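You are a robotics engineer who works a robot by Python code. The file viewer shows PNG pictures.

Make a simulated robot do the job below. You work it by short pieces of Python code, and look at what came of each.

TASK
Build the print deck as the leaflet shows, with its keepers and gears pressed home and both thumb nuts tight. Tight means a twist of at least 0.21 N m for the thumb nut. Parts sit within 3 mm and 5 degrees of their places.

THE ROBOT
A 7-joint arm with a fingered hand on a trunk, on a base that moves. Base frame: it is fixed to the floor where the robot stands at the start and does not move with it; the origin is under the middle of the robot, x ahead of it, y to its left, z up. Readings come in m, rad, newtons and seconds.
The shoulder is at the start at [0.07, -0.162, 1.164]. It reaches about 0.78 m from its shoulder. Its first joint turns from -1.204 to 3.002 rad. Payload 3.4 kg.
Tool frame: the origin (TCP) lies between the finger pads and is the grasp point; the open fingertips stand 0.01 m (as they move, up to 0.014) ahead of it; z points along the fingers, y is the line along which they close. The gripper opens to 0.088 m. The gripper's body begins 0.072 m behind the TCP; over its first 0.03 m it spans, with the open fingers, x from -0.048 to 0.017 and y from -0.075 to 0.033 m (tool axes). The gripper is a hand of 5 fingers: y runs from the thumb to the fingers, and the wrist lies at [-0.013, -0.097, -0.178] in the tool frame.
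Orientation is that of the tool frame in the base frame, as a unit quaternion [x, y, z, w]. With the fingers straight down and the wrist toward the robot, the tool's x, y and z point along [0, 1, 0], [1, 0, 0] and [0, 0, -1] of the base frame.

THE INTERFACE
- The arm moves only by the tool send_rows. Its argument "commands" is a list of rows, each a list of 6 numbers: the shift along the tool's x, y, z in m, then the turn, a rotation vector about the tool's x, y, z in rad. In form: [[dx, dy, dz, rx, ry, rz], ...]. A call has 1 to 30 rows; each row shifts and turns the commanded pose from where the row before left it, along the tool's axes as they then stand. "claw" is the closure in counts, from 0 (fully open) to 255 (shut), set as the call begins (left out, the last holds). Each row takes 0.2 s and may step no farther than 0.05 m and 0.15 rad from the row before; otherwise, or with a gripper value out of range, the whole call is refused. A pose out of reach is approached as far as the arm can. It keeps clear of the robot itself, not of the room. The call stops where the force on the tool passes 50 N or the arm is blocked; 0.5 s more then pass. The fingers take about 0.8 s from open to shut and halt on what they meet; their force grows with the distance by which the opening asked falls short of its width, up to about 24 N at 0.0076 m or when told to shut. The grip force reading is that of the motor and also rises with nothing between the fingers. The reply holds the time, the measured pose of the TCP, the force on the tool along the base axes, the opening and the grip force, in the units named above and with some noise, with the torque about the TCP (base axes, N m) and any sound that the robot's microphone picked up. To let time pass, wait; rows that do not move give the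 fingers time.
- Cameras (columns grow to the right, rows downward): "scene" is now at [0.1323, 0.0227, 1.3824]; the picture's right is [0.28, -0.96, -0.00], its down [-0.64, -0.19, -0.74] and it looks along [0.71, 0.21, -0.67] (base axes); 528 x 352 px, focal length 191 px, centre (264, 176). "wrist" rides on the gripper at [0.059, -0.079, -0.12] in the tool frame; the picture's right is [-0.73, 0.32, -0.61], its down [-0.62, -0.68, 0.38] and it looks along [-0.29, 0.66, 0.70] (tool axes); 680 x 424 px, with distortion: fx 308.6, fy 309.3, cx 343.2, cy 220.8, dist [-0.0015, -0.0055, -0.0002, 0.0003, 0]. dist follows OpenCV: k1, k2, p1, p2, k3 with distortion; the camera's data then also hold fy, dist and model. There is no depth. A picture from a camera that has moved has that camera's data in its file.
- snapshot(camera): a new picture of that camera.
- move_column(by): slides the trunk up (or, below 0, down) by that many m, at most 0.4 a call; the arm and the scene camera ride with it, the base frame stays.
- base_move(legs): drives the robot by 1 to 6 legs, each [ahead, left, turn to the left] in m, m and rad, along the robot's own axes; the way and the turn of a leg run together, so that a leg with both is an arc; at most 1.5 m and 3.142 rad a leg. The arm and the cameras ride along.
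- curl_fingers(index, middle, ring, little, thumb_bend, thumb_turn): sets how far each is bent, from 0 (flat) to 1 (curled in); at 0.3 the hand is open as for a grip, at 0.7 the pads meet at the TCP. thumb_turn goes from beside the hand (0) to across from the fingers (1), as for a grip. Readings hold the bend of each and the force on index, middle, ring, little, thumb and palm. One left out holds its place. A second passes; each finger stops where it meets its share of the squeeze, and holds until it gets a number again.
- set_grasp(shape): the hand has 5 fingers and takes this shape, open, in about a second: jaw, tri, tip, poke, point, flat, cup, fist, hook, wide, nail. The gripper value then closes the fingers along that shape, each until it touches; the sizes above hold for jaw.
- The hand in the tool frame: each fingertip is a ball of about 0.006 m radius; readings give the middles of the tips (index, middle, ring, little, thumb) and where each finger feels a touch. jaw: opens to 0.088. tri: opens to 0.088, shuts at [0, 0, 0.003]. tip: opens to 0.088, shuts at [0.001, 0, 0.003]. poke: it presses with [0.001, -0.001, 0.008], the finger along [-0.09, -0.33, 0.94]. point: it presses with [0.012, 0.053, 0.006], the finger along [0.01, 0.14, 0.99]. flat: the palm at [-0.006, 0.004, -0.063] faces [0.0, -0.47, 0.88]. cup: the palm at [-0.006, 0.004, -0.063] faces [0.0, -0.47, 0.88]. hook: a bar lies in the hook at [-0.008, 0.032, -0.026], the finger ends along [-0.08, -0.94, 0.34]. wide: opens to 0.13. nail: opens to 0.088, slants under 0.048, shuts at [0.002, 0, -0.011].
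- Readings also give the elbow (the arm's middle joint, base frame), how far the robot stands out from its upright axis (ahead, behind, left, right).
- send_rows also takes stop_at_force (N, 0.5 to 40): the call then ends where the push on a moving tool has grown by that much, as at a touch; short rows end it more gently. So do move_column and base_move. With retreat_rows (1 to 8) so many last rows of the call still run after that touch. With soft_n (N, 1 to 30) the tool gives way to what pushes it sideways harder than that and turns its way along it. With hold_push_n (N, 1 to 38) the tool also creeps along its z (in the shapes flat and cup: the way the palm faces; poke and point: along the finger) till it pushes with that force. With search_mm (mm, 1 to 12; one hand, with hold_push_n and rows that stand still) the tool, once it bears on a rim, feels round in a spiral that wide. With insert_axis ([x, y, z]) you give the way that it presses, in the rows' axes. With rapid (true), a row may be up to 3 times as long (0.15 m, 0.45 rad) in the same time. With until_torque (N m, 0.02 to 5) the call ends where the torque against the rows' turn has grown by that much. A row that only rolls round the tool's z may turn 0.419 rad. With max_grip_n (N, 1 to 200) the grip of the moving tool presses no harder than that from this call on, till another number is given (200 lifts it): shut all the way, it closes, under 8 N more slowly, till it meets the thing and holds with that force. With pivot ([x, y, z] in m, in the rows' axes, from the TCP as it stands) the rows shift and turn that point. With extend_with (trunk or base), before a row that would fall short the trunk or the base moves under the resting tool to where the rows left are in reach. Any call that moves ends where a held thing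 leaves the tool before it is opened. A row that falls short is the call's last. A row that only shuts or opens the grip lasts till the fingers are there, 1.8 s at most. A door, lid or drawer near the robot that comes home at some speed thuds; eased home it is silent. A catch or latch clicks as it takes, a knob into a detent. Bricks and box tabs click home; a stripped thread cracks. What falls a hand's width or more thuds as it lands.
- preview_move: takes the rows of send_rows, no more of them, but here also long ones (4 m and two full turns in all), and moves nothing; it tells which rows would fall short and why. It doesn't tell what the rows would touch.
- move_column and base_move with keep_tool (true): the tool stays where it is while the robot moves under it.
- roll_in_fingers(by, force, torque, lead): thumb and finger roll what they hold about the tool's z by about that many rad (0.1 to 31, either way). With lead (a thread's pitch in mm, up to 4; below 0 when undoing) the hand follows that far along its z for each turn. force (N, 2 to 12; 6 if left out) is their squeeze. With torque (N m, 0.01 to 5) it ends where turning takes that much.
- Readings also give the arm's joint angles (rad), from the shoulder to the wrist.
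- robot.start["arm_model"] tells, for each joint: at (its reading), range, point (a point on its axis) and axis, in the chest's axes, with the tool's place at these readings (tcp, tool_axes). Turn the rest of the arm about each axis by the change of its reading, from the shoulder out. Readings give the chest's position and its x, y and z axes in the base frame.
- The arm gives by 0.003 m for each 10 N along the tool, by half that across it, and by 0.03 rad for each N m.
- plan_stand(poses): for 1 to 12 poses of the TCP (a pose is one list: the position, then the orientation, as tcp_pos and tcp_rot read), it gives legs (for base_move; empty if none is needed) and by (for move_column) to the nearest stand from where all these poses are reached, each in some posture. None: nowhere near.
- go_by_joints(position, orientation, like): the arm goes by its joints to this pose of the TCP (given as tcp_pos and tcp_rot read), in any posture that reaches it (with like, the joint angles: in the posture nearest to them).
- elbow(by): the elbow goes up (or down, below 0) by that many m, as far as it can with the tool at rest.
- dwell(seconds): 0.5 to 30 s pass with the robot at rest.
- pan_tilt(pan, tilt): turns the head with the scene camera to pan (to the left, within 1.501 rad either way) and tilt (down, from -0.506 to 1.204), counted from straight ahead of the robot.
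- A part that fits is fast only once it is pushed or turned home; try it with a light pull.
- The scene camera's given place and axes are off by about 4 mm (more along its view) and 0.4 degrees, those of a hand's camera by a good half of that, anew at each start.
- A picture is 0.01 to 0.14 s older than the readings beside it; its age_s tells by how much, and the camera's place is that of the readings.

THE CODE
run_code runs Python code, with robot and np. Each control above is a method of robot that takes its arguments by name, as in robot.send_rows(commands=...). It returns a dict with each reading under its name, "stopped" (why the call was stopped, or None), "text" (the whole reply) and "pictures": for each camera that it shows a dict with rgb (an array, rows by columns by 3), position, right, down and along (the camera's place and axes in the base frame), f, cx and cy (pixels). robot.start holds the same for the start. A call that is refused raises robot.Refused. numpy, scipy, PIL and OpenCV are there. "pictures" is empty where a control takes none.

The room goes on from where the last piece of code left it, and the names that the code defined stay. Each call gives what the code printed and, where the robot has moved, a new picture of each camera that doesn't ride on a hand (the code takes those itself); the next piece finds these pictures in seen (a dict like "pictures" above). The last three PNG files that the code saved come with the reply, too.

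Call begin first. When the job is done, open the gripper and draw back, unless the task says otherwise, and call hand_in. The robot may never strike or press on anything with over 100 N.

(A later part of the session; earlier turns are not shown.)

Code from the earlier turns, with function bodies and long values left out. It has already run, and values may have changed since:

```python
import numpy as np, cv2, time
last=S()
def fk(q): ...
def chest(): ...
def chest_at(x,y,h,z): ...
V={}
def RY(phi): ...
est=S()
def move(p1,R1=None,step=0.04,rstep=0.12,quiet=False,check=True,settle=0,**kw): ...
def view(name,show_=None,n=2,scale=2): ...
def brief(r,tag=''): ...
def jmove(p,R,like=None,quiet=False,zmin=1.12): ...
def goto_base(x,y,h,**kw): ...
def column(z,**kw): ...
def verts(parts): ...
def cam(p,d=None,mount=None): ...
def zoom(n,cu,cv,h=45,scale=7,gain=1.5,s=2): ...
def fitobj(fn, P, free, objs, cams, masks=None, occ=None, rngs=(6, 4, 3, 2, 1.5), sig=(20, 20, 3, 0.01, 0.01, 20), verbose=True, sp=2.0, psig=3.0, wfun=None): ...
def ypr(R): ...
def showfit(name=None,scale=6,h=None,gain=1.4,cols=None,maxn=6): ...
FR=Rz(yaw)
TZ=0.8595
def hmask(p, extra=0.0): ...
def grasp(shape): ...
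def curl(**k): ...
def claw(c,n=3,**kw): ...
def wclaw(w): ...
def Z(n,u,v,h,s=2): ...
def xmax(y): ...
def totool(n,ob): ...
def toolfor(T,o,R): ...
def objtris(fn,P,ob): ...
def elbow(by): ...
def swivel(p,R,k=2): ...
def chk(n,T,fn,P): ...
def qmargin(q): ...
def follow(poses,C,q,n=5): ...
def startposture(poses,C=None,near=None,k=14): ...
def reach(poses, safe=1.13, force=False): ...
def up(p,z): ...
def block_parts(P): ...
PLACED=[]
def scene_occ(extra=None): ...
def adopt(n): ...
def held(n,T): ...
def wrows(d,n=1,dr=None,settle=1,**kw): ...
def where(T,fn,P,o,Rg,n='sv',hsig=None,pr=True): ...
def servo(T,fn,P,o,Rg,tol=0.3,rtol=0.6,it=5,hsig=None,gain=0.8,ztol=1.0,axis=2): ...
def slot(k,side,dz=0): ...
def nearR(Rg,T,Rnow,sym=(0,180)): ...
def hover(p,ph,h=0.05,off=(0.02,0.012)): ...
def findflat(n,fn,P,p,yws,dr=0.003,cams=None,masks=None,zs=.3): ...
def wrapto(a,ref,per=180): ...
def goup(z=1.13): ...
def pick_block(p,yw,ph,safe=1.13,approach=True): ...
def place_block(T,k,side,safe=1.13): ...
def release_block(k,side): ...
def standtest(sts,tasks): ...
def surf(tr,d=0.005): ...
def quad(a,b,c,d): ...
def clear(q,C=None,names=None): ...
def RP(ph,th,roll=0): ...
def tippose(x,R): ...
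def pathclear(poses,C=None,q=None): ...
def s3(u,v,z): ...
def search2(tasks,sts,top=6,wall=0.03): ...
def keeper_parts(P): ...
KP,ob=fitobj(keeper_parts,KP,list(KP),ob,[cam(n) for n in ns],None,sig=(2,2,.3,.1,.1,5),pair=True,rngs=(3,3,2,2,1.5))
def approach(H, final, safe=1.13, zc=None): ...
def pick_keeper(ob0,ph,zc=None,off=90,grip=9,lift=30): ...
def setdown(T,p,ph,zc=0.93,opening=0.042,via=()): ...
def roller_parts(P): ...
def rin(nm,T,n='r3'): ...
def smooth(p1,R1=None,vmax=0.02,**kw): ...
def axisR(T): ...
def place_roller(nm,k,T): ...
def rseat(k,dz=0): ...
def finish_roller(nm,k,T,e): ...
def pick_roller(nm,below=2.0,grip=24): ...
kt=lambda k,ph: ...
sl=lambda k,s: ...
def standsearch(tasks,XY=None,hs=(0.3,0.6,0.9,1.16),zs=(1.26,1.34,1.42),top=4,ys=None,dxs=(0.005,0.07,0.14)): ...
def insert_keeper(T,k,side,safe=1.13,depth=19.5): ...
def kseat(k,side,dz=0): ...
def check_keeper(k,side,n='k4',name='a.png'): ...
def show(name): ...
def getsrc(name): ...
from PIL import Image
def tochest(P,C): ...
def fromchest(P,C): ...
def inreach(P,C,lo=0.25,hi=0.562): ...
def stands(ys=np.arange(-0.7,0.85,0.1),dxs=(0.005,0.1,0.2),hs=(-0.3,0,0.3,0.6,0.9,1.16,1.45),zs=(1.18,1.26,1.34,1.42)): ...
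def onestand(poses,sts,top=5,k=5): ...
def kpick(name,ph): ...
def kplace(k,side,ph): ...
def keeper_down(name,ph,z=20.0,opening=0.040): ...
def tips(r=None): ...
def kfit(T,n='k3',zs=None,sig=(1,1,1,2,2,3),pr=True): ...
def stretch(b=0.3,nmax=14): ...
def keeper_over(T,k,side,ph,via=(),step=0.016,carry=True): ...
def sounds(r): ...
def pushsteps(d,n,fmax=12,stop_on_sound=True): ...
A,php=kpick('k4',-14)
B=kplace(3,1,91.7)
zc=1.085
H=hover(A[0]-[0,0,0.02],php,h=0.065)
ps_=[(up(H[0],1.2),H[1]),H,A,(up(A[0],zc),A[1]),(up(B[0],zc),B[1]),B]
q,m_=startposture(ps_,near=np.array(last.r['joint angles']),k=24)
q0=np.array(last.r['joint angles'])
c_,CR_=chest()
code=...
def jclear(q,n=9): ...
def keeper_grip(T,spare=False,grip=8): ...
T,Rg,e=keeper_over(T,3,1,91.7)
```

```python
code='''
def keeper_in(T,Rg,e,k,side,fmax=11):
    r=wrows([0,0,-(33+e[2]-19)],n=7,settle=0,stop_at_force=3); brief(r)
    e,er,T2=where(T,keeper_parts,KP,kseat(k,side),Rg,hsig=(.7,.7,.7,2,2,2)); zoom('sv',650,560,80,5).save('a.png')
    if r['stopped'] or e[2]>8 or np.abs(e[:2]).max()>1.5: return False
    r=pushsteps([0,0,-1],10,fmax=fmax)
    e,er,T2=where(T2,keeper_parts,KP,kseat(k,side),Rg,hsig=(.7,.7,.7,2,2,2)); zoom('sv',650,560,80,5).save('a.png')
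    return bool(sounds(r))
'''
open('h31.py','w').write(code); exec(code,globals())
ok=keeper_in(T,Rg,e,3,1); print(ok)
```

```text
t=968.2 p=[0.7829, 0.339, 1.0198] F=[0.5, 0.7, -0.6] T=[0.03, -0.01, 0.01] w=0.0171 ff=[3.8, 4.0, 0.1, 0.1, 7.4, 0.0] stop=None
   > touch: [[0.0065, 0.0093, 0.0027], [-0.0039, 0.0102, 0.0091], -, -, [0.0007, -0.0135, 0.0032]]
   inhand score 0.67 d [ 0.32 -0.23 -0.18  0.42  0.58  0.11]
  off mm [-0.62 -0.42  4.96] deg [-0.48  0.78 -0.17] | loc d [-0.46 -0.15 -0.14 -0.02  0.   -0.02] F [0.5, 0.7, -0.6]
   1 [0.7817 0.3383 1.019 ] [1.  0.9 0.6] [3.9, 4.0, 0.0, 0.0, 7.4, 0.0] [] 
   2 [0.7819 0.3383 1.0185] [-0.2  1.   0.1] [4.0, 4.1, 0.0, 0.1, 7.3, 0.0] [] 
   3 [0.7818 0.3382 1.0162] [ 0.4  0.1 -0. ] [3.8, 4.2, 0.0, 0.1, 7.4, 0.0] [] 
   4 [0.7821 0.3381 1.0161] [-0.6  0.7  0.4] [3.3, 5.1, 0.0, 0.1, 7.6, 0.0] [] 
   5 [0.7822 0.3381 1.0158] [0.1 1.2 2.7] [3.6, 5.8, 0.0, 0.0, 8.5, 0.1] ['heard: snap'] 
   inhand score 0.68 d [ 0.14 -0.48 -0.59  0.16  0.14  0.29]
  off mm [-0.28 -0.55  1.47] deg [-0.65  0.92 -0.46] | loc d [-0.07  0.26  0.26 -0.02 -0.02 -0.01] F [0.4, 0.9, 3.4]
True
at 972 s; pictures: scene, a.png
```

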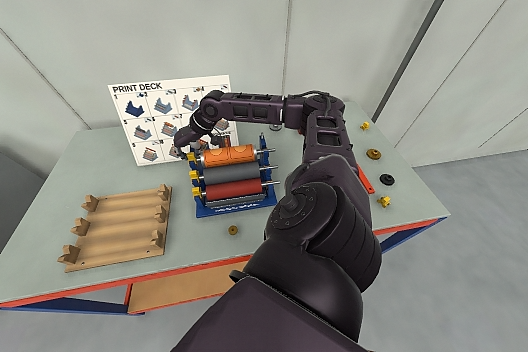

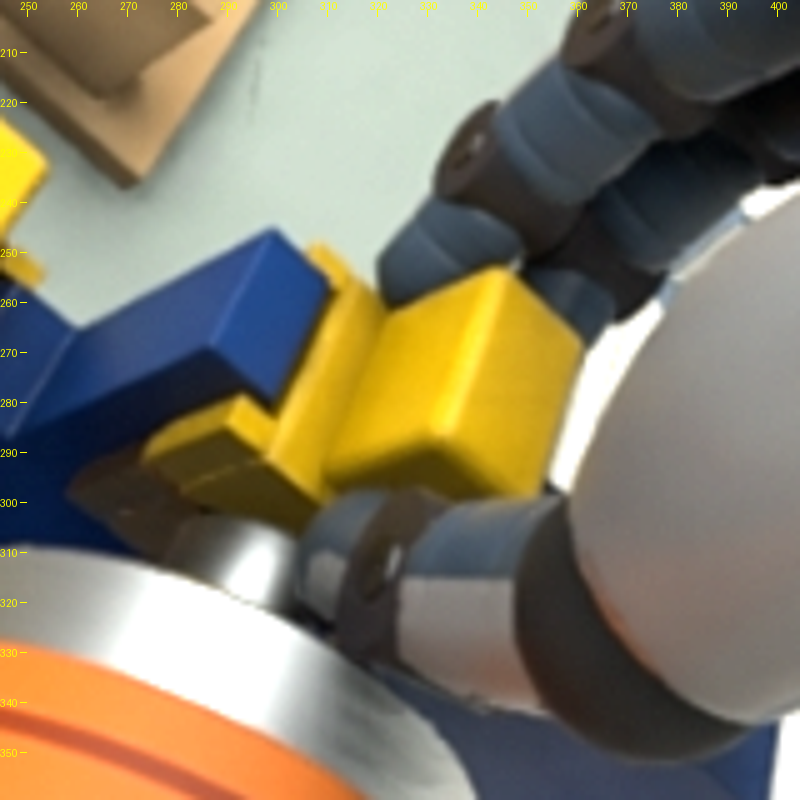

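```python
code='''
def keeper_release(k,side,w=0.026,fingers=False):
    pushsteps([0,0,-1],1)
    for i in range(7):
        r=wrows([0,0,1],settle=2); F=r['mean force']
        if F[2]<-1.8: break
    print(' pull',i+1,F,r['finger forces'])
    if fingers:
        for i in range(3):
            r=curl(index=0.57,middle=0.57,thumb_bend=0.57)
            if r['bend'][0]<0.59 and r['bend'][4]<0.59: break
    else: r=claw(wclaw(w),3)
    print(' open',r['gripper_width'],r['finger forces'],r['contact_force'])
    r=wrows([0,0,40],n=8,stop_at_force=4); print(' up',r['stopped'],r['contact_force'])
    e=check_keeper(k,side); PLACED.append((keeper_parts,KP,(kseat(k,side,0.7),FR))); return e
'''
open('h32.py','w').write(code); exec(code,globals())
keeper_release(3,1); show(V['k4'],'b.png',2)
```

```text
1 [0.7822 0.3381 1.0157] [0.7 1.8 4.4] [3.6, 6.3, 0.0, 0.0, 8.9, 0.0] [] 
 pull 4 [-1.65, 0.68, -2.92] [3.6, 3.9, 0.0, 0.0, 7.1, 0.0]
 open 0.0244 [0.0, 0.1, 0.1, 0.0, 2.6, 0.0] [1.1, 2.4, -0.1]
 up None [-0.5, -0.1, 0.0]
 keeper 3 1 [-0.07  0.15  0.86] [-0.57  0.14  0.3 ] score 0.76
at 979 s; pictures: scene, a.png, b.png
```

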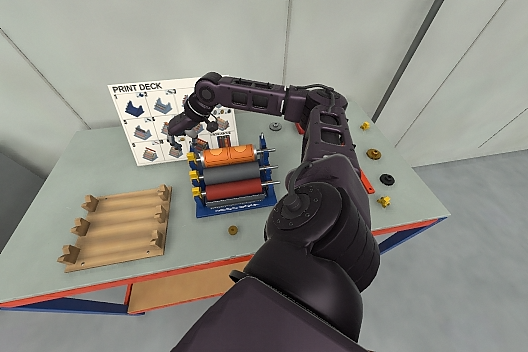

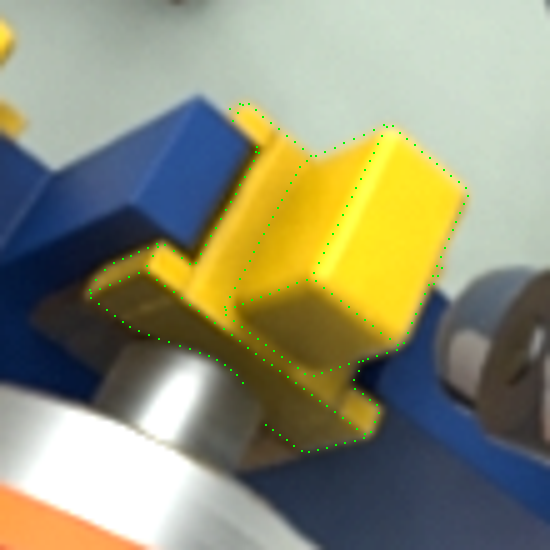

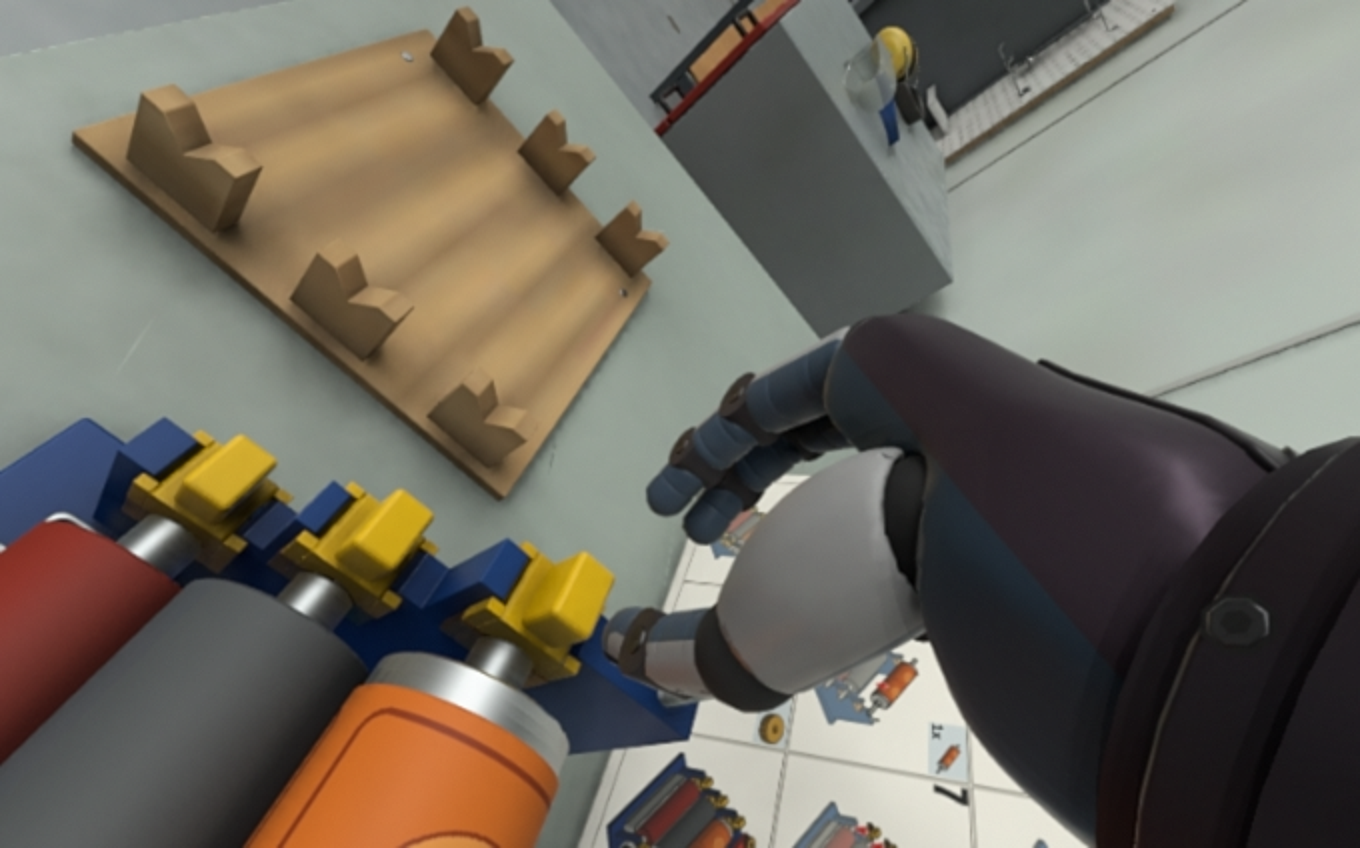

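```python
goup(1.15)
for name,k,sts in [('k3',2,[(0.222,0.2,1.16,1.26),(0.145,0.05,1.45,1.26),(0.222,0.2,1.16,1.34),(0.222,0.15,1.3,1.3),(0.18,0.1,1.45,1.3),(0.18,0.15,1.3,1.3)]),('k2',1,[(0.215,0.3,1.16,1.26),(0.222,0.2,1.16,1.26),(0.143,0.15,1.45,1.34),(0.222,0.15,1.3,1.3),(0.18,0.1,1.45,1.3),(0.18,0.15,1.3,1.3)])]:
    A,php=kpick(name,-68); B=kplace(k,-1,-88.3); zc=B[0][2]+0.06; H=hover(A[0]-[0,0,0.02],php,h=0.065)
    ps_=[(up(H[0],1.13),H[1]),H,A,(up(A[0],zc),A[1]),(up(B[0],zc),B[1]),B]
    for s in sts:
        C_=chest_at(*s); q,m_=startposture(ps_,C_,k=20)
        if q is None or m_<=0: print(name,s,'none',m_); continue
        print(name,s,m_,q.round(2),'elbow',(C_[1]@fk(q)[2][3]+C_[0]).round(2)); print('     ',pathclear(ps_,C_,q)[1:])
```

```text
k3 (0.222, 0.2, 1.16, 1.26) none -1
k3 (0.145, 0.05, 1.45, 1.26) none -1
k3 (0.222, 0.2, 1.16, 1.34) 0.2 [ 2.25  1.71  0.92  1.64 -0.93 -1.21 -1.07] elbow [0.65 0.02 1.31]
      ({'frame': (0.026, 'hand'), 'leaf': (0.203, 'cam'), 'rollers': (0.015, 'hand'), 'table': (0.06, 'hand'), 'wall': (0.446, 'cam')}, array([ 1.76,  0.61,  2.37,  1.91,  0.48,  0.1 , -1.74]))
k3 (0.222, 0.15, 1.3, 1.3) none -1
k3 (0.18, 0.1, 1.45, 1.3) 0.09 [ 2.12  1.79  0.89  1.79 -0.98 -1.32 -0.92] elbow [0.63 0.03 1.27]
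      ({'frame': (0.026, 'hand'), 'leaf': (0.203, 'cam'), 'rollers': (0.015, 'hand'), 'table': (0.06, 'hand'), 'wall': (0.446, 'cam')}, array([ 2.17,  0.9 ,  2.19,  1.76, -0.52,  0.41, -0.86]))
k3 (0.18, 0.15, 1.3, 1.3) 0.13 [ 2.2   1.72  0.83  1.69 -1.   -1.29 -0.92] elbow [0.63 0.03 1.28]
      ({'frame': (0.026, 'hand'), 'leaf': (0.203, 'cam'), 'rollers': (0.015, 'hand'), 'table': (0.06, 'hand'), 'wall': (0.446, 'cam')}, array([ 2.02,  0.77,  2.24,  1.8 , -0.3 ,  0.32, -1.07]))
k2 (0.215, 0.3, 1.16, 1.26) none -1
k2 (0.222, 0.2, 1.16, 1.26) 0.23 [ 2.44  1.28  0.72  2.03 -1.17 -1.18 -1.19] elbow [0.68 0.1  1.33]
      ({'frame': (0.027, 'hand'), 'leaf': (0.224, 'cam'), 'rollers': (0.016, 'hand'), 'table': (0.06, 'hand'), 'wall': (0.488, 'cam')}, array([ 1.96,  0.57,  2.27,  2.17,  0.14, -0.03, -1.48]))
k2 (0.143, 0.15, 1.45, 1.34) none -1
k2 (0.222, 0.15, 1.3, 1.3) 0.19 [ 2.37  1.41  0.83  2.14 -1.03 -1.2  -1.24] elbow [0.69 0.1  1.34]
      ({'frame': (0.027, 'hand'), 'leaf': (0.224, 'cam'), 'rollers': (0.016, 'hand'), 'table': (0.06, 'hand'), 'wall': (0.488, 'cam')}, array([ 1.83,  0.66,  2.37,  2.08,  0.62, -0.  , -1.82]))
k2 (0.18, 0.1, 1.45, 1.3) 0.26 [ 2.36  1.4   0.84  2.12 -1.08 -1.1  -1.09] elbow [0.65 0.12 1.34]
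      ({'frame': (0.027, 'hand'), 'leaf': (0.224, 'cam'), 'rollers': (0.016, 'hand'), 'table': (0.06, 'hand'), 'wall': (0.488, 'cam')}, array([ 1.83,  0.78,  2.31,  1.88,  0.23,  0.21, -1.41]))
k2 (0.18, 0.15, 1.3, 1.3) 0.23 [ 2.36  1.32  0.91  2.04 -1.09 -1.04 -1.13] elbow [0.65 0.12 1.35]
      ({'frame': (0.027, 'hand'), 'leaf': (0.224, 'cam'), 'rollers': (0.016, 'hand'), 'table': (0.06, 'hand'), 'wall': (0.488, 'cam')}, array([ 1.81,  0.69,  2.33,  1.92,  0.25,  0.14, -1.48]))
at 980 s; pictures: scene
```

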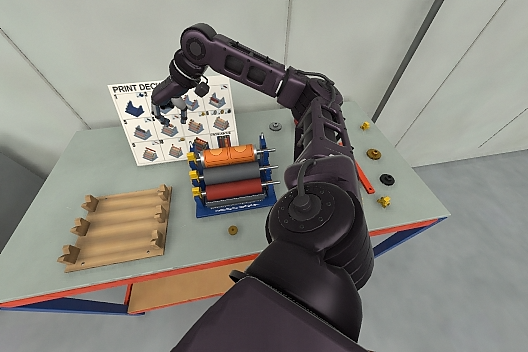

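```python
code='''
def twostand(psA,psB,sA,sB,k=14,q0=None):
    CA,CB=chest_at(*sA),chest_at(*sB)
    ps=list(psA)+[fromchest(tochest(P,CB),CA) for P in psB]
    if not all(inreach(P,CA) for P in ps): return None,-1,ps
    q,m=startposture(ps,CA,k=k,near=q0); return q,m,ps
def qtrace(ps,C,q):
    out=[np.array(q)]
    for a,b in zip(ps[:-1],ps[1:]): out.append(follow([a,b],C,out[-1])[1])
    return np.array(out).round(2)
'''
open('h33.py','w').write(code); exec(code,globals())
for name,k in [('k2',2),('k3',1)]:
    A,php=kpick(name,-68); B=kplace(k,-1,-88.3); zc=1.05; H=hover(A[0]-[0,0,0.02],php,h=0.065)
    psA=[(up(H[0],1.13),H[1]),H,A,(up(A[0],zc),A[1])]; psB=[(up(B[0],zc),B[1]),B]; res=[]
    for z in (1.26,1.34,1.42):
      for h in (0.6,0.9,1.16):
        for yB in (0.4,0.47,0.54):
            for dx,dy in ((0,0),(0.05,0),(0.05,0.06),(0.1,0),(0.1,-0.05)):
                sB=(round(xmax(yB)-0.003,3),yB,h,z); sA=(round(sB[0]-dx,3),round(yB-(B[0][1]-A[0][1])+dy,3),h,z)
                q,m_,ps=twostand(psA,psB,sA,sB,k=5)
                if q is not None and m_>0.1: res.append((m_,sA,sB,q))
    res.sort(key=lambda a:-a[0])
    for m_,sA,sB,q in res[:4]:
        print(name,m_,sA,sB); print(qtrace(twostand(psA,psB,sA,sB,k=1)[2],chest_at(*sA),q)[[0,2,5]])
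```

```text
k2 0.55 (0.111, np.float64(0.188), 1.16, 1.26) (0.211, 0.54, 1.16, 1.26)
[[ 2.39  1.09  0.98  1.79 -1.41 -0.84 -0.83]
 [ 2.42  1.52  1.59  1.46 -0.6  -0.34 -1.58]
 [ 2.31  1.44  1.39  1.24 -2.   -0.44  0.19]]
k2 0.46 (0.164, np.float64(0.158), 1.16, 1.26) (0.214, 0.4, 1.16, 1.26)
[[ 2.31  1.05  0.99  2.05 -1.26 -0.95 -1.07]
 [ 2.32  1.47  1.7   1.74 -0.35 -0.54 -1.85]
 [ 2.18  1.05  1.76  1.75 -1.87 -0.18  0.08]]
k2 0.43 (0.163, np.float64(0.168), 1.16, 1.26) (0.213, 0.47, 1.16, 1.26)
[[ 2.28  1.1   0.99  2.01 -1.26 -0.99 -1.04]
 [ 2.34  1.49  1.66  1.7  -0.4  -0.53 -1.8 ]
 [ 2.22  1.23  1.61  1.54 -1.91 -0.29  0.08]]
k2 0.41 (0.111, np.float64(0.188), 0.6, 1.42) (0.211, 0.54, 0.6, 1.42)
[[ 0.24  2.02 -1.26  1.93  0.9  -0.85  2.4 ]
 [ 0.23  1.21 -1.37  1.04  0.69 -0.69  2.42]
 [ 0.3   1.42 -1.25  1.07  1.11 -0.9   2.2 ]]
k3 0.48 (0.111, np.float64(0.095), 1.16, 1.26) (0.211, 0.54, 1.16, 1.26)
[[ 2.3   1.13  0.99  1.84 -1.33 -0.93 -0.88]
 [ 2.37  1.52  1.63  1.51 -0.56 -0.4  -1.62]
 [ 2.37  1.48  1.39  1.37 -1.65 -0.34 -0.2 ]]
k3 0.46 (0.161, np.float64(0.205), 0.9, 1.26) (0.211, 0.54, 0.9, 1.26)
[[ 2.45  1.07  1.    1.69 -1.38 -0.88 -1.01]
 [ 2.51  1.51  1.55  1.36 -0.71 -0.39 -1.7 ]
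 [ 2.26  1.18  1.83  1.53 -1.79 -0.07 -0.24]]
k3 0.42 (0.111, np.float64(0.095), 1.16, 1.34) (0.211, 0.54, 1.16, 1.34)
[[-0.39  2.03 -2.15  1.85 -1.12 -0.54 -1.24]
 [-0.4   1.4  -1.77  1.25 -0.28 -0.3  -1.9 ]
 [-0.33  1.48 -2.05  1.17 -1.8  -0.2  -0.03]]
k3 0.39 (0.163, np.float64(0.075), 1.16, 1.26) (0.213, 0.47, 1.16, 1.26)
[[ 2.3   1.11  0.95  2.05 -1.23 -1.02 -1.11]
 [ 2.4   1.51  1.59  1.74 -0.39 -0.59 -1.82]
 [ 2.45  1.29  1.51  1.65 -1.2  -0.16 -0.72]]
at 980 s; pictures: none, as the robot has not moved
```

```python
column(1.42)
goto_base(0.111,0.188,0.6)
def cur_stand(): return tuple(last.r['robot x, y, heading'])+(last.r['chest position'][2],)
A,php=kpick('k2',-68); B=kplace(2,-1,-88.3); zc=1.05; H=hover(A[0]-[0,0,0.02],php,h=0.065)
psA=[(up(H[0],1.13),H[1]),H,A,(up(A[0],zc),A[1])]; psB=[(up(B[0],zc),B[1]),B]; sB=(0.211,0.54,0.6,1.42)
q,m_,ps=twostand(psA,psB,cur_stand(),sB,k=20,q0=np.array([0.24,2.02,-1.26,1.93,0.9,-0.85,2.4])); print(m_); print(qtrace(ps,chest(),q)); print(jclear(q),last.r['joint angles'])
```

```text
column [0.2255, 0.1473, 1.4209] [0.7836, 0.3407, 1.3073] None
base [0.1072, 0.1908, 0.603] [0.7014, 0.2084, 1.3079] None
0.43
[[ 0.22  2.01 -1.25  1.91  0.91 -0.83  2.39]
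 [ 0.18  1.4  -1.36  1.37  0.61 -0.79  2.59]
 [ 0.22  1.21 -1.36  1.04  0.69 -0.69  2.42]
 [ 0.27  1.75 -1.3   1.68  0.81 -0.86  2.4 ]
 [ 0.31  1.64 -1.21  1.34  1.14 -0.98  2.23]
 [ 0.28  1.43 -1.24  1.11  1.09 -0.91  2.23]]
{'frame': (0.202, 'hand'), 'leaf': (0.364, 'hand'), 'rollers': (0.21, 'hand'), 'table': (0.299, 'hand'), 'wall': (0.517, 'hand')} [1.063, 1.283, -0.731, 1.745, 1.632, -1.215, -0.361]
at 986 s; pictures: scene
```

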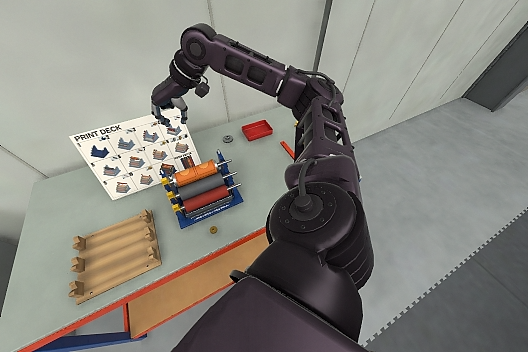

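```python
jmove(up(H[0],1.13),H[1],like=q,quiet=True); print(last.r['joint angles'])
T=keeper_down('k2',php); V['G2']=V['k1']
show(V['k1'],'b.png',2)
assert fitobj.score>0.55
T=keeper_grip(T)
```

```text
[0.253, 2.028, -1.269, 1.939, 0.901, -0.85, 2.398]
 found [ 0.6143 -0.2083  0.8595] yaw -158.35 score 0.82
 pre [-0.07 -1.88 -0.1 ] [ 179.72   -0.04 -179.91] 0.71
 pre [-0.2  -0.4  -0.15] [ 179.76   -0.1  -179.95] 0.68
 grip 0.0171 [3.1, 4.4, 0.0, 0.0, 8.0, 0.1] [[7.1, 13.3, 2.9], [-6.4, 13.5, 3.1], [0.3, -17.1, 3.5]] [-0.1, -0.3, 0.9]
 in hand [ 0.1 -1.5 19.7] [ 178.45   -0.56 -178.44] score 0.79 w 0.0171 [3.1, 4.2, 0.0, 0.0, 7.9, 0.0]
at 997 s; pictures: scene, b.png, a.png
```

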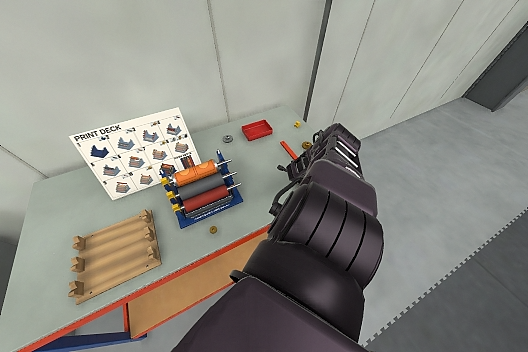

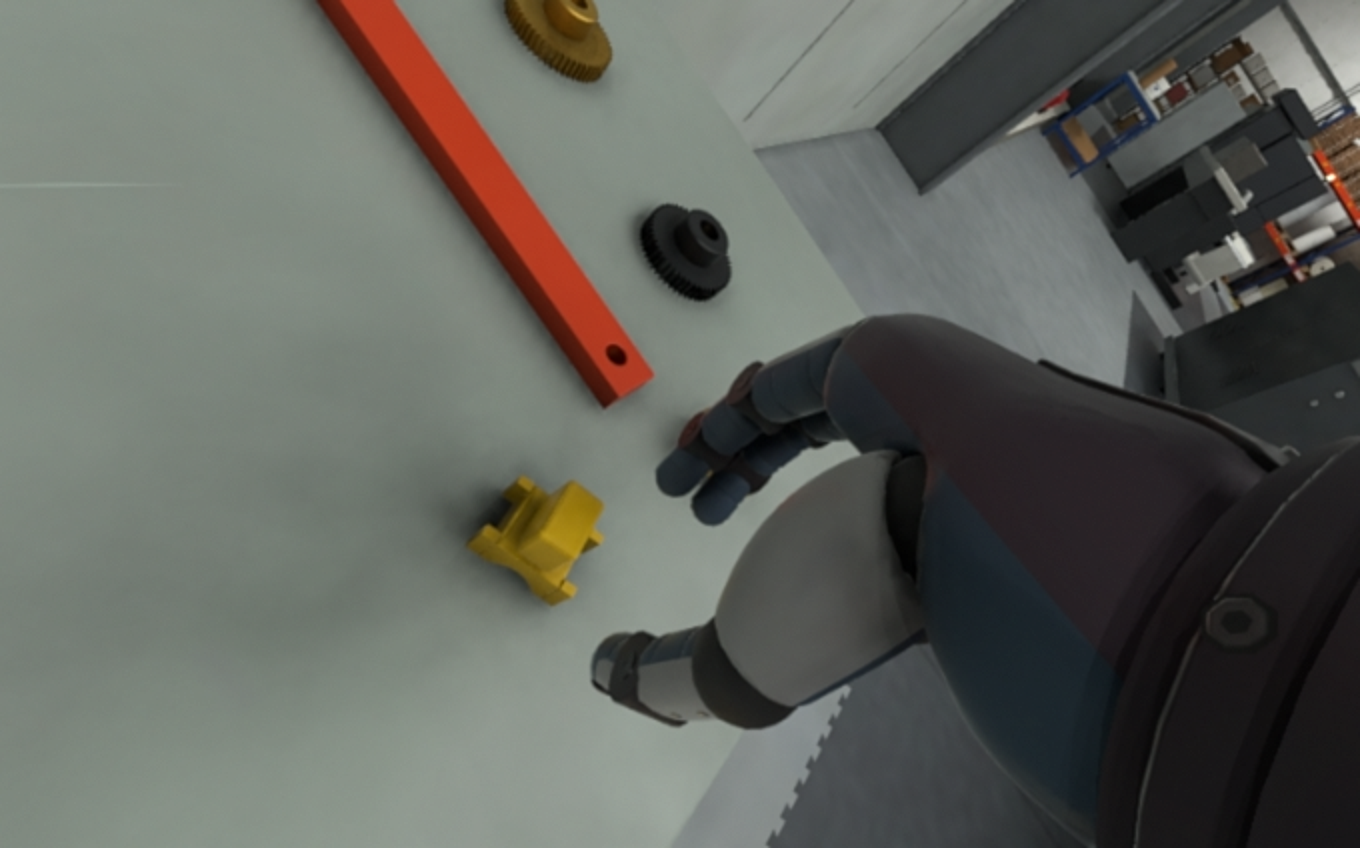

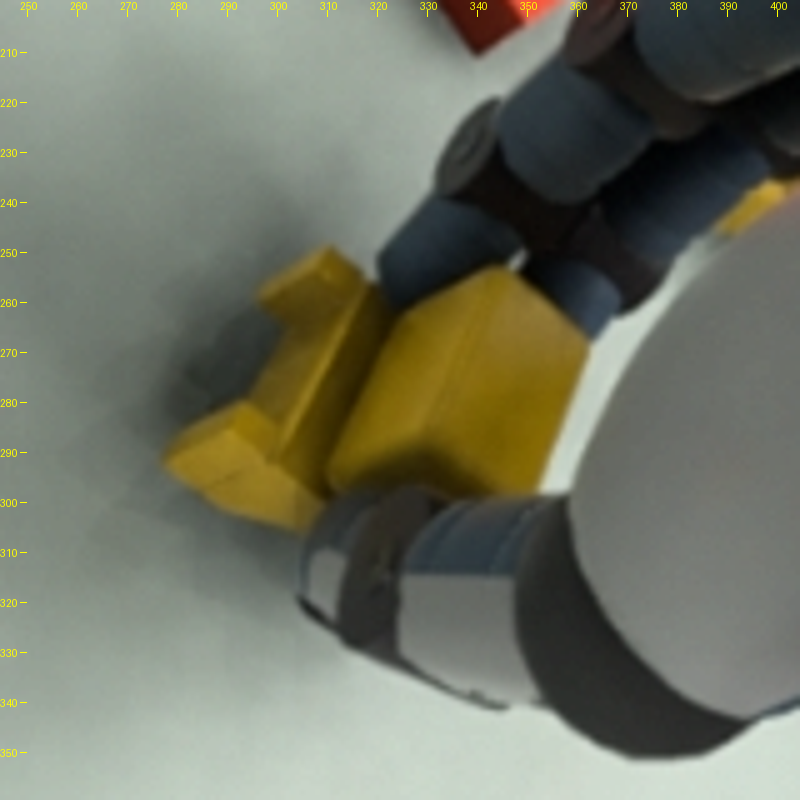

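```python
move(up(est.p,1.065),step=0.016,quiet=True); T=kfit(T)
assert fitobj.score>0.55
goto_base(0.195,0.53,0.6); T=kfit(T)
assert fitobj.score>0.55
T,Rg,e=keeper_over(T,2,-1,-88.3)
show(V['sv'],'b.png',2)
```

```text
t=999.7 p=[0.6157, -0.2079, 0.9999] F=[0.6, -0.3, -0.6] T=[0.0, -0.02, 0.0] w=0.0007 ff=[0.0, 0.0, 0.0, 0.1, 0.0, 0.1] stop=stopped in row 10: the held thing left the tool; the commanded pose is now the measured one
   > stopped in row 10: the held thing left the tool; the commanded pose is now the measured one
   err mm [  2.   -0.5 -65.1] deg [-0.01 -0.   -0.04] q [0.216, 1.618, -1.299, 1.564, 0.738, -0.838, 2.459]
Traceback (most recent call last):
  File "code160", line 1, in <module>
    move(up(est.p,1.065),step=0.016,quiet=True); T=kfit(T)
    ~~~~^^^^^^^^^^^^^^^^^^^^^^^^^^^^^^^^^^^^^^^
RuntimeError: stopped
at 1000 s; pictures: scene
```

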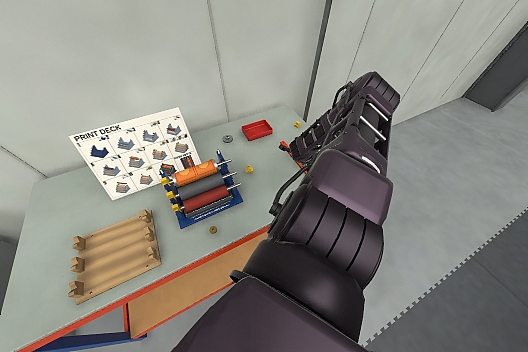

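```python
print(last.r['text'])
sp=seen['scene']
Image.fromarray(sp['rgb']).crop((160,110,330,240)).resize((1360,1040),Image.LANCZOS).save('a.png')
view('d1','b.png')
def sray(sp,u,v,z):
    d=np.array(sp['along'])+np.array(sp['right'])*(u-sp['cx'])/sp['f']+np.array(sp['down'])*(v-sp['cy'])/sp['f']; o=np.array(sp['position']); return o+d*(z-o[2])/d[2]
print(sray(sp,249,170,TZ+0.012))
```

```text
clock: 999.7
tcp_pos: [0.6157, -0.2079, 0.9999]
tcp_rot: [0.982, 0.187, 0.0, 0.001]
contact_force: [0.6, -0.3, -0.6]
torque: [0.0, -0.02, 0.0]
gripper_width: 0.0007
finger_force: 0.0
shape: tri
bend: [0.68, 0.7, 0.95, 0.97, 0.69, 1.0]
finger forces: [0.0, 0.0, 0.0, 0.1, 0.0, 0.1]
fingertips: [[0.0071, 0.0063, 0.0039], [-0.0067, 0.0054, 0.0024], [-0.0218, -0.0064, -0.0472], [-0.0316, -0.0071, -0.0517], [0.0, -0.0071, 0.003]]
joint angles: [0.216, 1.618, -1.299, 1.564, 0.738, -0.838, 2.459]
elbow: [0.4443, -0.1514, 1.4081]
joints allow a turn about the tool's z of: [1.396, -0.873]
trunk travel left (down, up): [-0.906, 0.034]
robot x, y, heading: [0.1072, 0.1908, 0.603]
stands out: [0.292, 0.261, 0.261, 0.653]
chest position: [0.111, 0.1868, 1.4185]
chest axes: [[0.825, 0.5652, 0.0], [-0.5651, 0.825, 0.0032], [0.0018, -0.0026, 1.0]]
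head pan, tilt: [-1.056, 0.916]
stopped in row 10: the held thing left the tool; the commanded pose is now the measured one
[ 0.8032 -0.0188  0.8715]
at 1000 s; pictures: a.png, b.png
```

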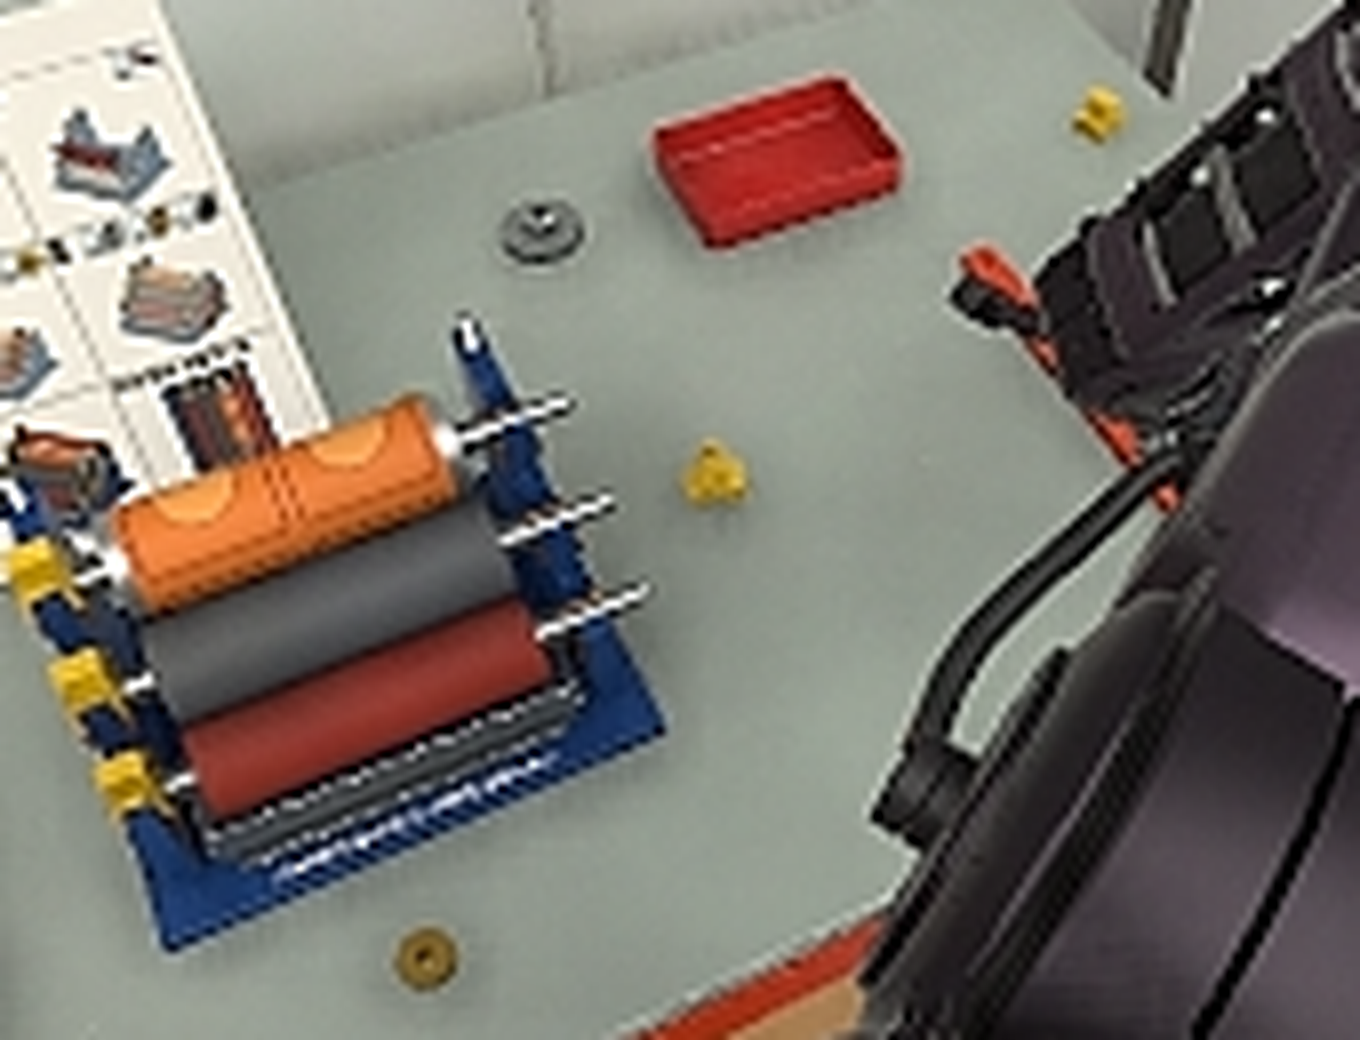

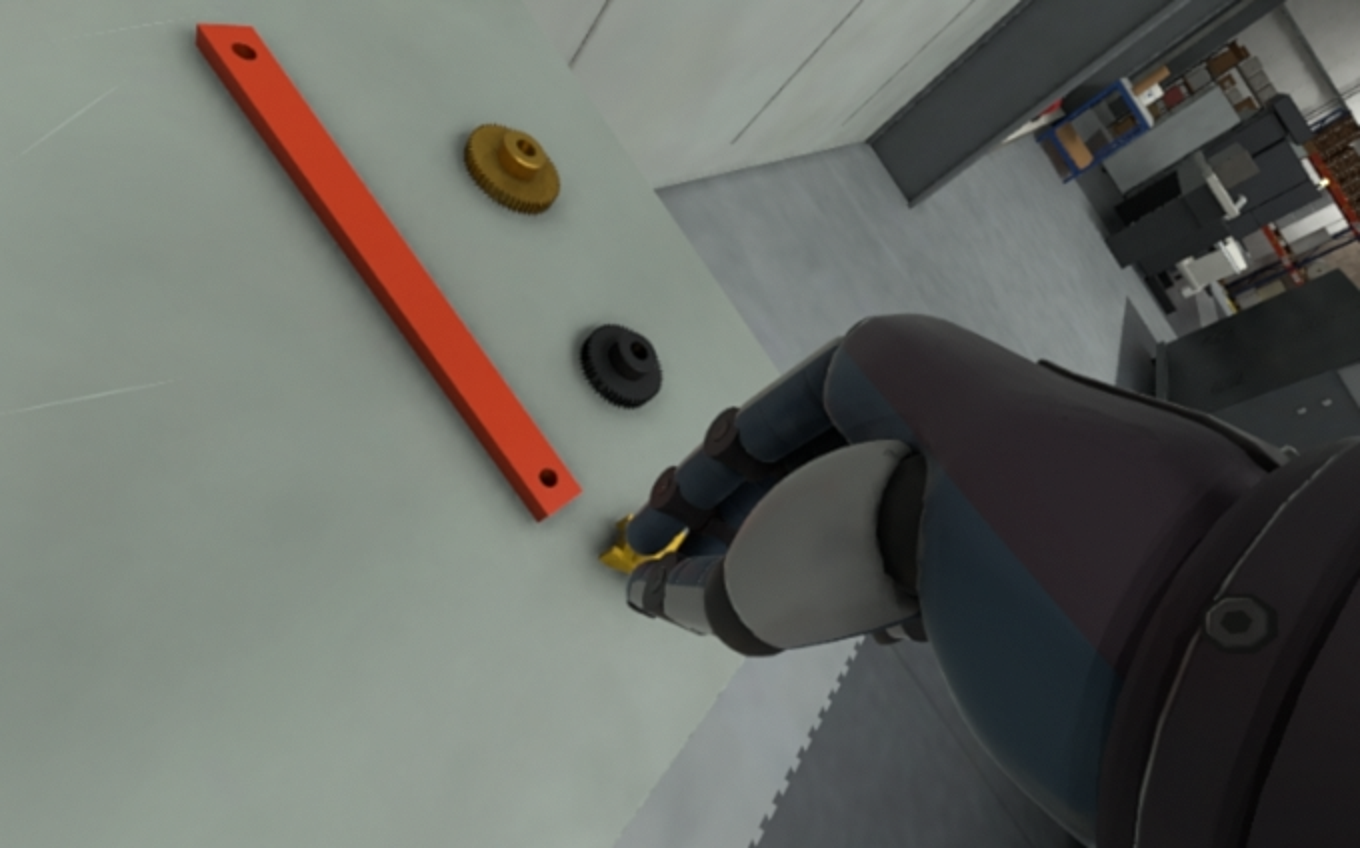

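```python
V['G3']=V['d1']
grasp('jaw')
goto_base(0.2,0.19,0.6)
p_=np.array([0.803,-0.019,TZ]); H=hover(p_,-30,h=0.09,off=(0.03,0.02))
print(follow([(est.p,est.R),(up(H[0],1.0),H[1]),H],chest(),last.r['joint angles']),pathclear([(est.p,est.R),(up(H[0],1.0),H[1]),H]))
```

```text
base [0.2011, 0.1916, 0.6] [0.7054, -0.2078, 1.002] None
(np.float64(0.4525279135999555), array([ 0.3431,  1.2974, -1.1748,  1.5356,  0.3643, -0.8945,  2.0443])) (0.45, {'frame': (0.053, 'cam'), 'leaf': (0.279, 'cam'), 'rollers': (0.066, 'cam'), 'table': (0.13, 'hand'), 'wall': (0.473, 'hand')}, array([ 0.35,  1.3 , -1.18,  1.54,  0.36, -0.89,  2.05]))
at 1002 s; pictures: scene
```

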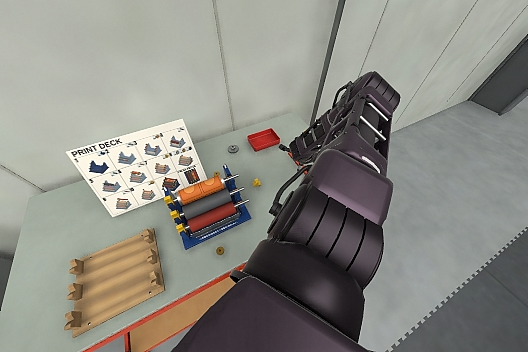

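```python
move(up(H[0],1.0),H[1],quiet=True); move(*H,settle=1,quiet=True); view('k1','a.png')
ob,sc=findflat('k1',keeper_parts,KP,p_,[0,30,60,90,120,150],dr=0.006); showfit('b.png')
```

```text
found [ 0.7987 -0.0207  0.8595] yaw 82.86 score 0.46
at 1005 s; pictures: scene, a.png, b.png
```

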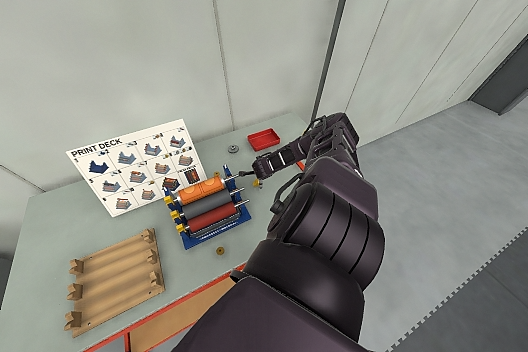

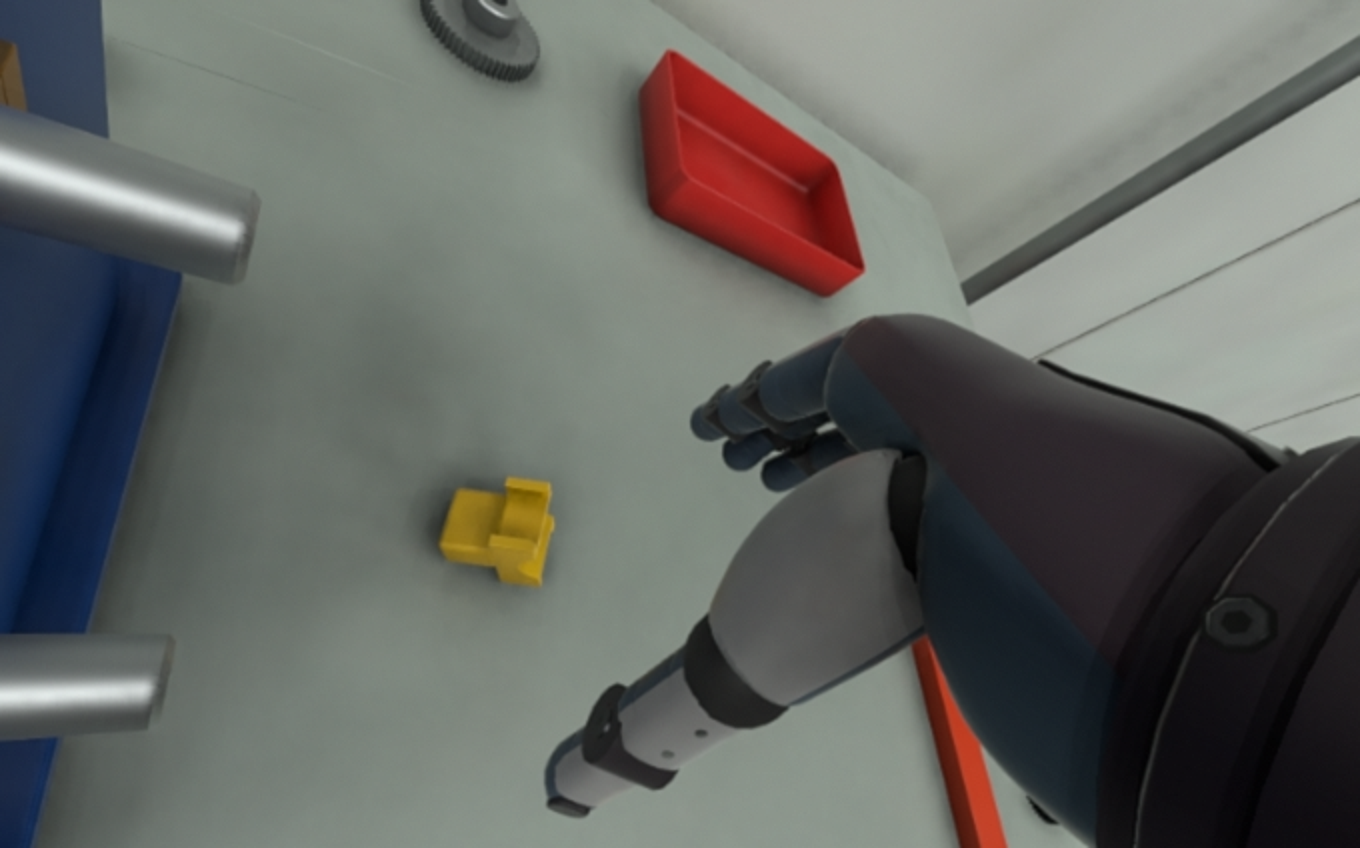

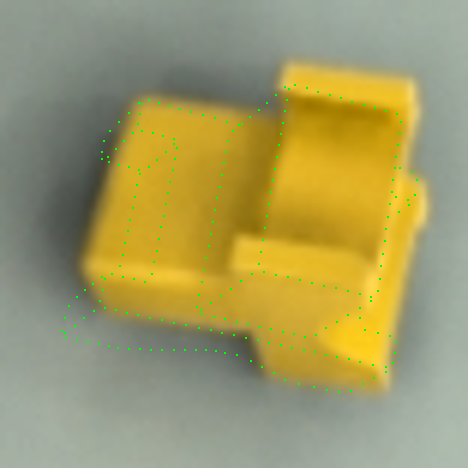

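```python
def lying(p,az,tilt):
    # keeper z (tab) toward azimuth az, dipping by tilt; keeper x about vertical
    zk=np.array([np.cos(np.radians(az))*np.cos(np.radians(tilt)),np.sin(np.radians(az))*np.cos(np.radians(tilt)),-np.sin(np.radians(tilt))])
    yk=np.cross(zk,[0,0,1.]); yk/=np.linalg.norm(yk); xk=np.cross(yk,zk); R=np.c_[xk,yk,zk]
    v=verts(keeper_parts(KP))@R.T; cen=R@np.array([0,0,0.013])
    return np.array([p[0]-cen[0],p[1]-cen[1],TZ-v[:,2].min()]),R
res=[]; c1=cam('k1'); mk=hmask('k1')
pc=Z('k1',500,528,TZ+0.018) if False else None
for tilt in (0,30):
    for az in (85,100,115):
        for d in ([0,0],[-0.004,0],[0,-0.004],[0.004,0],[0,0.004]):
            try: _,ob=fitobj(keeper_parts,KP,[],[lying([0.801+d[0],-0.020+d[1]],az,tilt)],[c1],[mk],sig=(20,20,.5,5,5,20),verbose=False)
            except Exception as ex_: continue
            res.append((fitobj.score,tilt,az,ob[0],fitobj.SS))
res.sort(key=lambda a:-a[0])
for a in res[:4]: print(round(a[0],2),a[1],a[2],a[3][0],a[3][1].round(2).tolist())
fitobj.SS=res[0][4]; showfit('b.png'); KL=res[0][3]
```

```text
0.8 30 100 [ 0.7971 -0.0318  0.8805] [[0.08, 0.99, 0.16], [0.42, -0.17, 0.89], [0.9, -0.0, -0.43]]
0.75 30 85 [ 0.7968 -0.0325  0.8807] [[0.1, 0.98, 0.19], [0.49, -0.21, 0.85], [0.87, 0.01, -0.5]]
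0.74 30 85 [ 0.7968 -0.0325  0.8807] [[0.1, 0.98, 0.19], [0.49, -0.21, 0.85], [0.87, 0.01, -0.5]]
0.61 30 100 [ 0.7976 -0.0323  0.8805] [[0.05, 0.99, 0.13], [0.44, -0.14, 0.89], [0.9, 0.01, -0.44]]
at 1005 s; pictures: b.png
```

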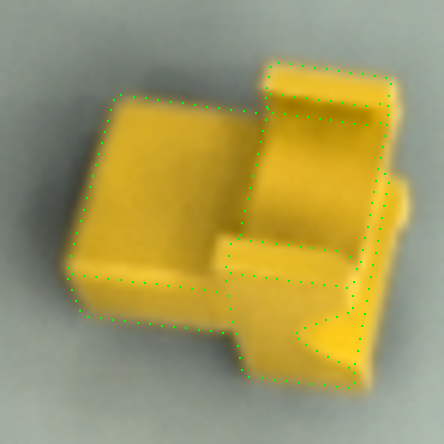

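```python
o_,R_=KL; u_=R_[:,2].copy(); u_[2]=0; u_/=np.linalg.norm(u_); az=np.degrees(np.arctan2(u_[1],u_[0])); print(az)
Apv=o_+R_@np.array([-0.017,0,0.0129]); print(Apv)
Rt=RY(az); yf=0.036
def ballpose(s,h): return up(Apv+u_*s/1000,TZ+h/1000)-Rt@np.array([0,yf,0.003]),Rt
ps_=[(est.p,est.R),(up(est.p,1.02),est.R),(up(ballpose(26,45)[0],1.02),Rt),ballpose(26,24),ballpose(-30,36)]
print(follow(ps_,chest(),last.r['joint angles'])); print(pathclear(ps_))
```

```text
80.10973534103537
[ 0.7978 -0.0276  0.8596]
(-1, array([-1.1219,  1.772 ,  0.0003,  1.3743,  0.699 ,  0.3192,  0.9578]))
(-1.0, {'frame': (0.062, 'cam'), 'leaf': (0.238, 'hand'), 'rollers': (0.048, 'hand'), 'table': (0.088, 'hand'), 'wall': (0.423, 'hand')}, array([ 0.27,  0.9 , -0.1 ,  0.36, -1.36,  1.32,  1.11]))
at 1005 s; pictures: none, as the robot has not moved
```

```python
pk=(up(Apv-u_*0.03,TZ+0.012),RY(-10))
ps_=[(up(ballpose(26,45)[0],1.13),Rt),ballpose(26,24),ballpose(-30,36),(up(ballpose(-30,36)[0],0.95),Rt),(up(pk[0],0.95),pk[1]),pk]
for r_ in onestand(ps_,stands(ys=np.arange(-0.4,0.3,0.05),dxs=(0.003,0.08),zs=(1.26,1.34,1.42)),top=6): print('   ',r_)
```

```text
(0.36, (0.224, -0.0, 0.6, 1.42), [1.58, 1.39, -1.98, 1.61, -1.05, 0.68, 2.23])
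    (0.34, (0.222, 0.05, 0.6, 1.34), [0.82, 1.54, -0.91, 1.63, 2.02, -1.02, -0.87])
    (0.31, (0.224, -0.0, 0.9, 1.42), [0.2, 1.87, -1.02, 1.68, -0.2, 0.47, 1.53])
    (0.3, (0.148, -0.05, 0.9, 1.34), [0.08, 1.69, -0.36, 1.37, 2.29, -0.89, -1.0])
    (0.24, (0.222, 0.05, 0.9, 1.42), [-0.86, 1.04, 0.92, 1.6, 1.76, -1.18, -0.99])
    (0.22, (0.226, -0.1, 1.16, 1.42), [-0.82, 0.92, 0.96, 1.76, 1.53, -1.14, -0.65])
at 1005 s; pictures: none, as the robot has not moved
```

```python
goup(1.15); grasp('tri'); claw(wclaw(0.060),3); print(last.r['fingertips'])
goto_base(0.222,0.05,0.6); column(1.34,keep_tool=True)
q,m_=startposture(ps_,near=np.array(last.r['joint angles']),k=24); print(q,m_,jclear(q)); print(pathclear(ps_,chest(),q))
jmove(*ps_[0],like=q,quiet=True)
move(*ballpose(26,75),settle=1,quiet=True); view('k1','a.png')
res=[]
for d in ([0,0],[-0.003,0],[0,-0.003],[0.003,0],[0,0.003]):
    _,ob=fitobj(keeper_parts,KP,[],[(KL[0]+np.r_[d,0],KL[1])],[cam('k1')],[hmask('k1')],sig=(20,20,.5,3,3,10),verbose=False); res.append((fitobj.score,ob[0],fitobj.SS))
sc,KL2,fitobj.SS=max(res,key=lambda a:a[0]); print(sc,KL2[0],KL2[1].round(2)); showfit('b.png')
```

```text
[[0.0072, 0.0362, 0.0027], [-0.0076, 0.0363, 0.003], [-0.0206, -0.005, -0.0455], [-0.031, -0.0066, -0.0519], [0.0003, -0.0369, 0.0028]]
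base [0.2193, 0.0508, 0.602] [0.7896, -0.1749, 1.1492] None
column [0.2223, 0.0452, 1.3415] [0.7896, -0.1752, 1.1496] None
[ 0.8502  1.5333 -0.9354  1.6406  2.0087 -1.0185 -0.8511] 0.32 {'frame': (0.194, 'hand'), 'leaf': (0.32, 'hand'), 'rollers': (0.202, 'hand'), 'table': (0.3, 'hand'), 'wall': (0.423, 'hand')}
(0.32, {'frame': (0.051, 'cam'), 'leaf': (0.238, 'hand'), 'rollers': (0.031, 'cam'), 'table': (0.052, 'hand'), 'wall': (0.423, 'hand')}, array([ 0.36,  1.13, -1.05,  1.61,  0.26, -0.96,  1.73]))
0.75 [ 0.7966 -0.0321  0.8804] [[ 0.09  0.98  0.19]
 [ 0.45 -0.21  0.87]
 [ 0.89  0.01 -0.46]]
at 1017 s; pictures: scene, a.png, b.png
```

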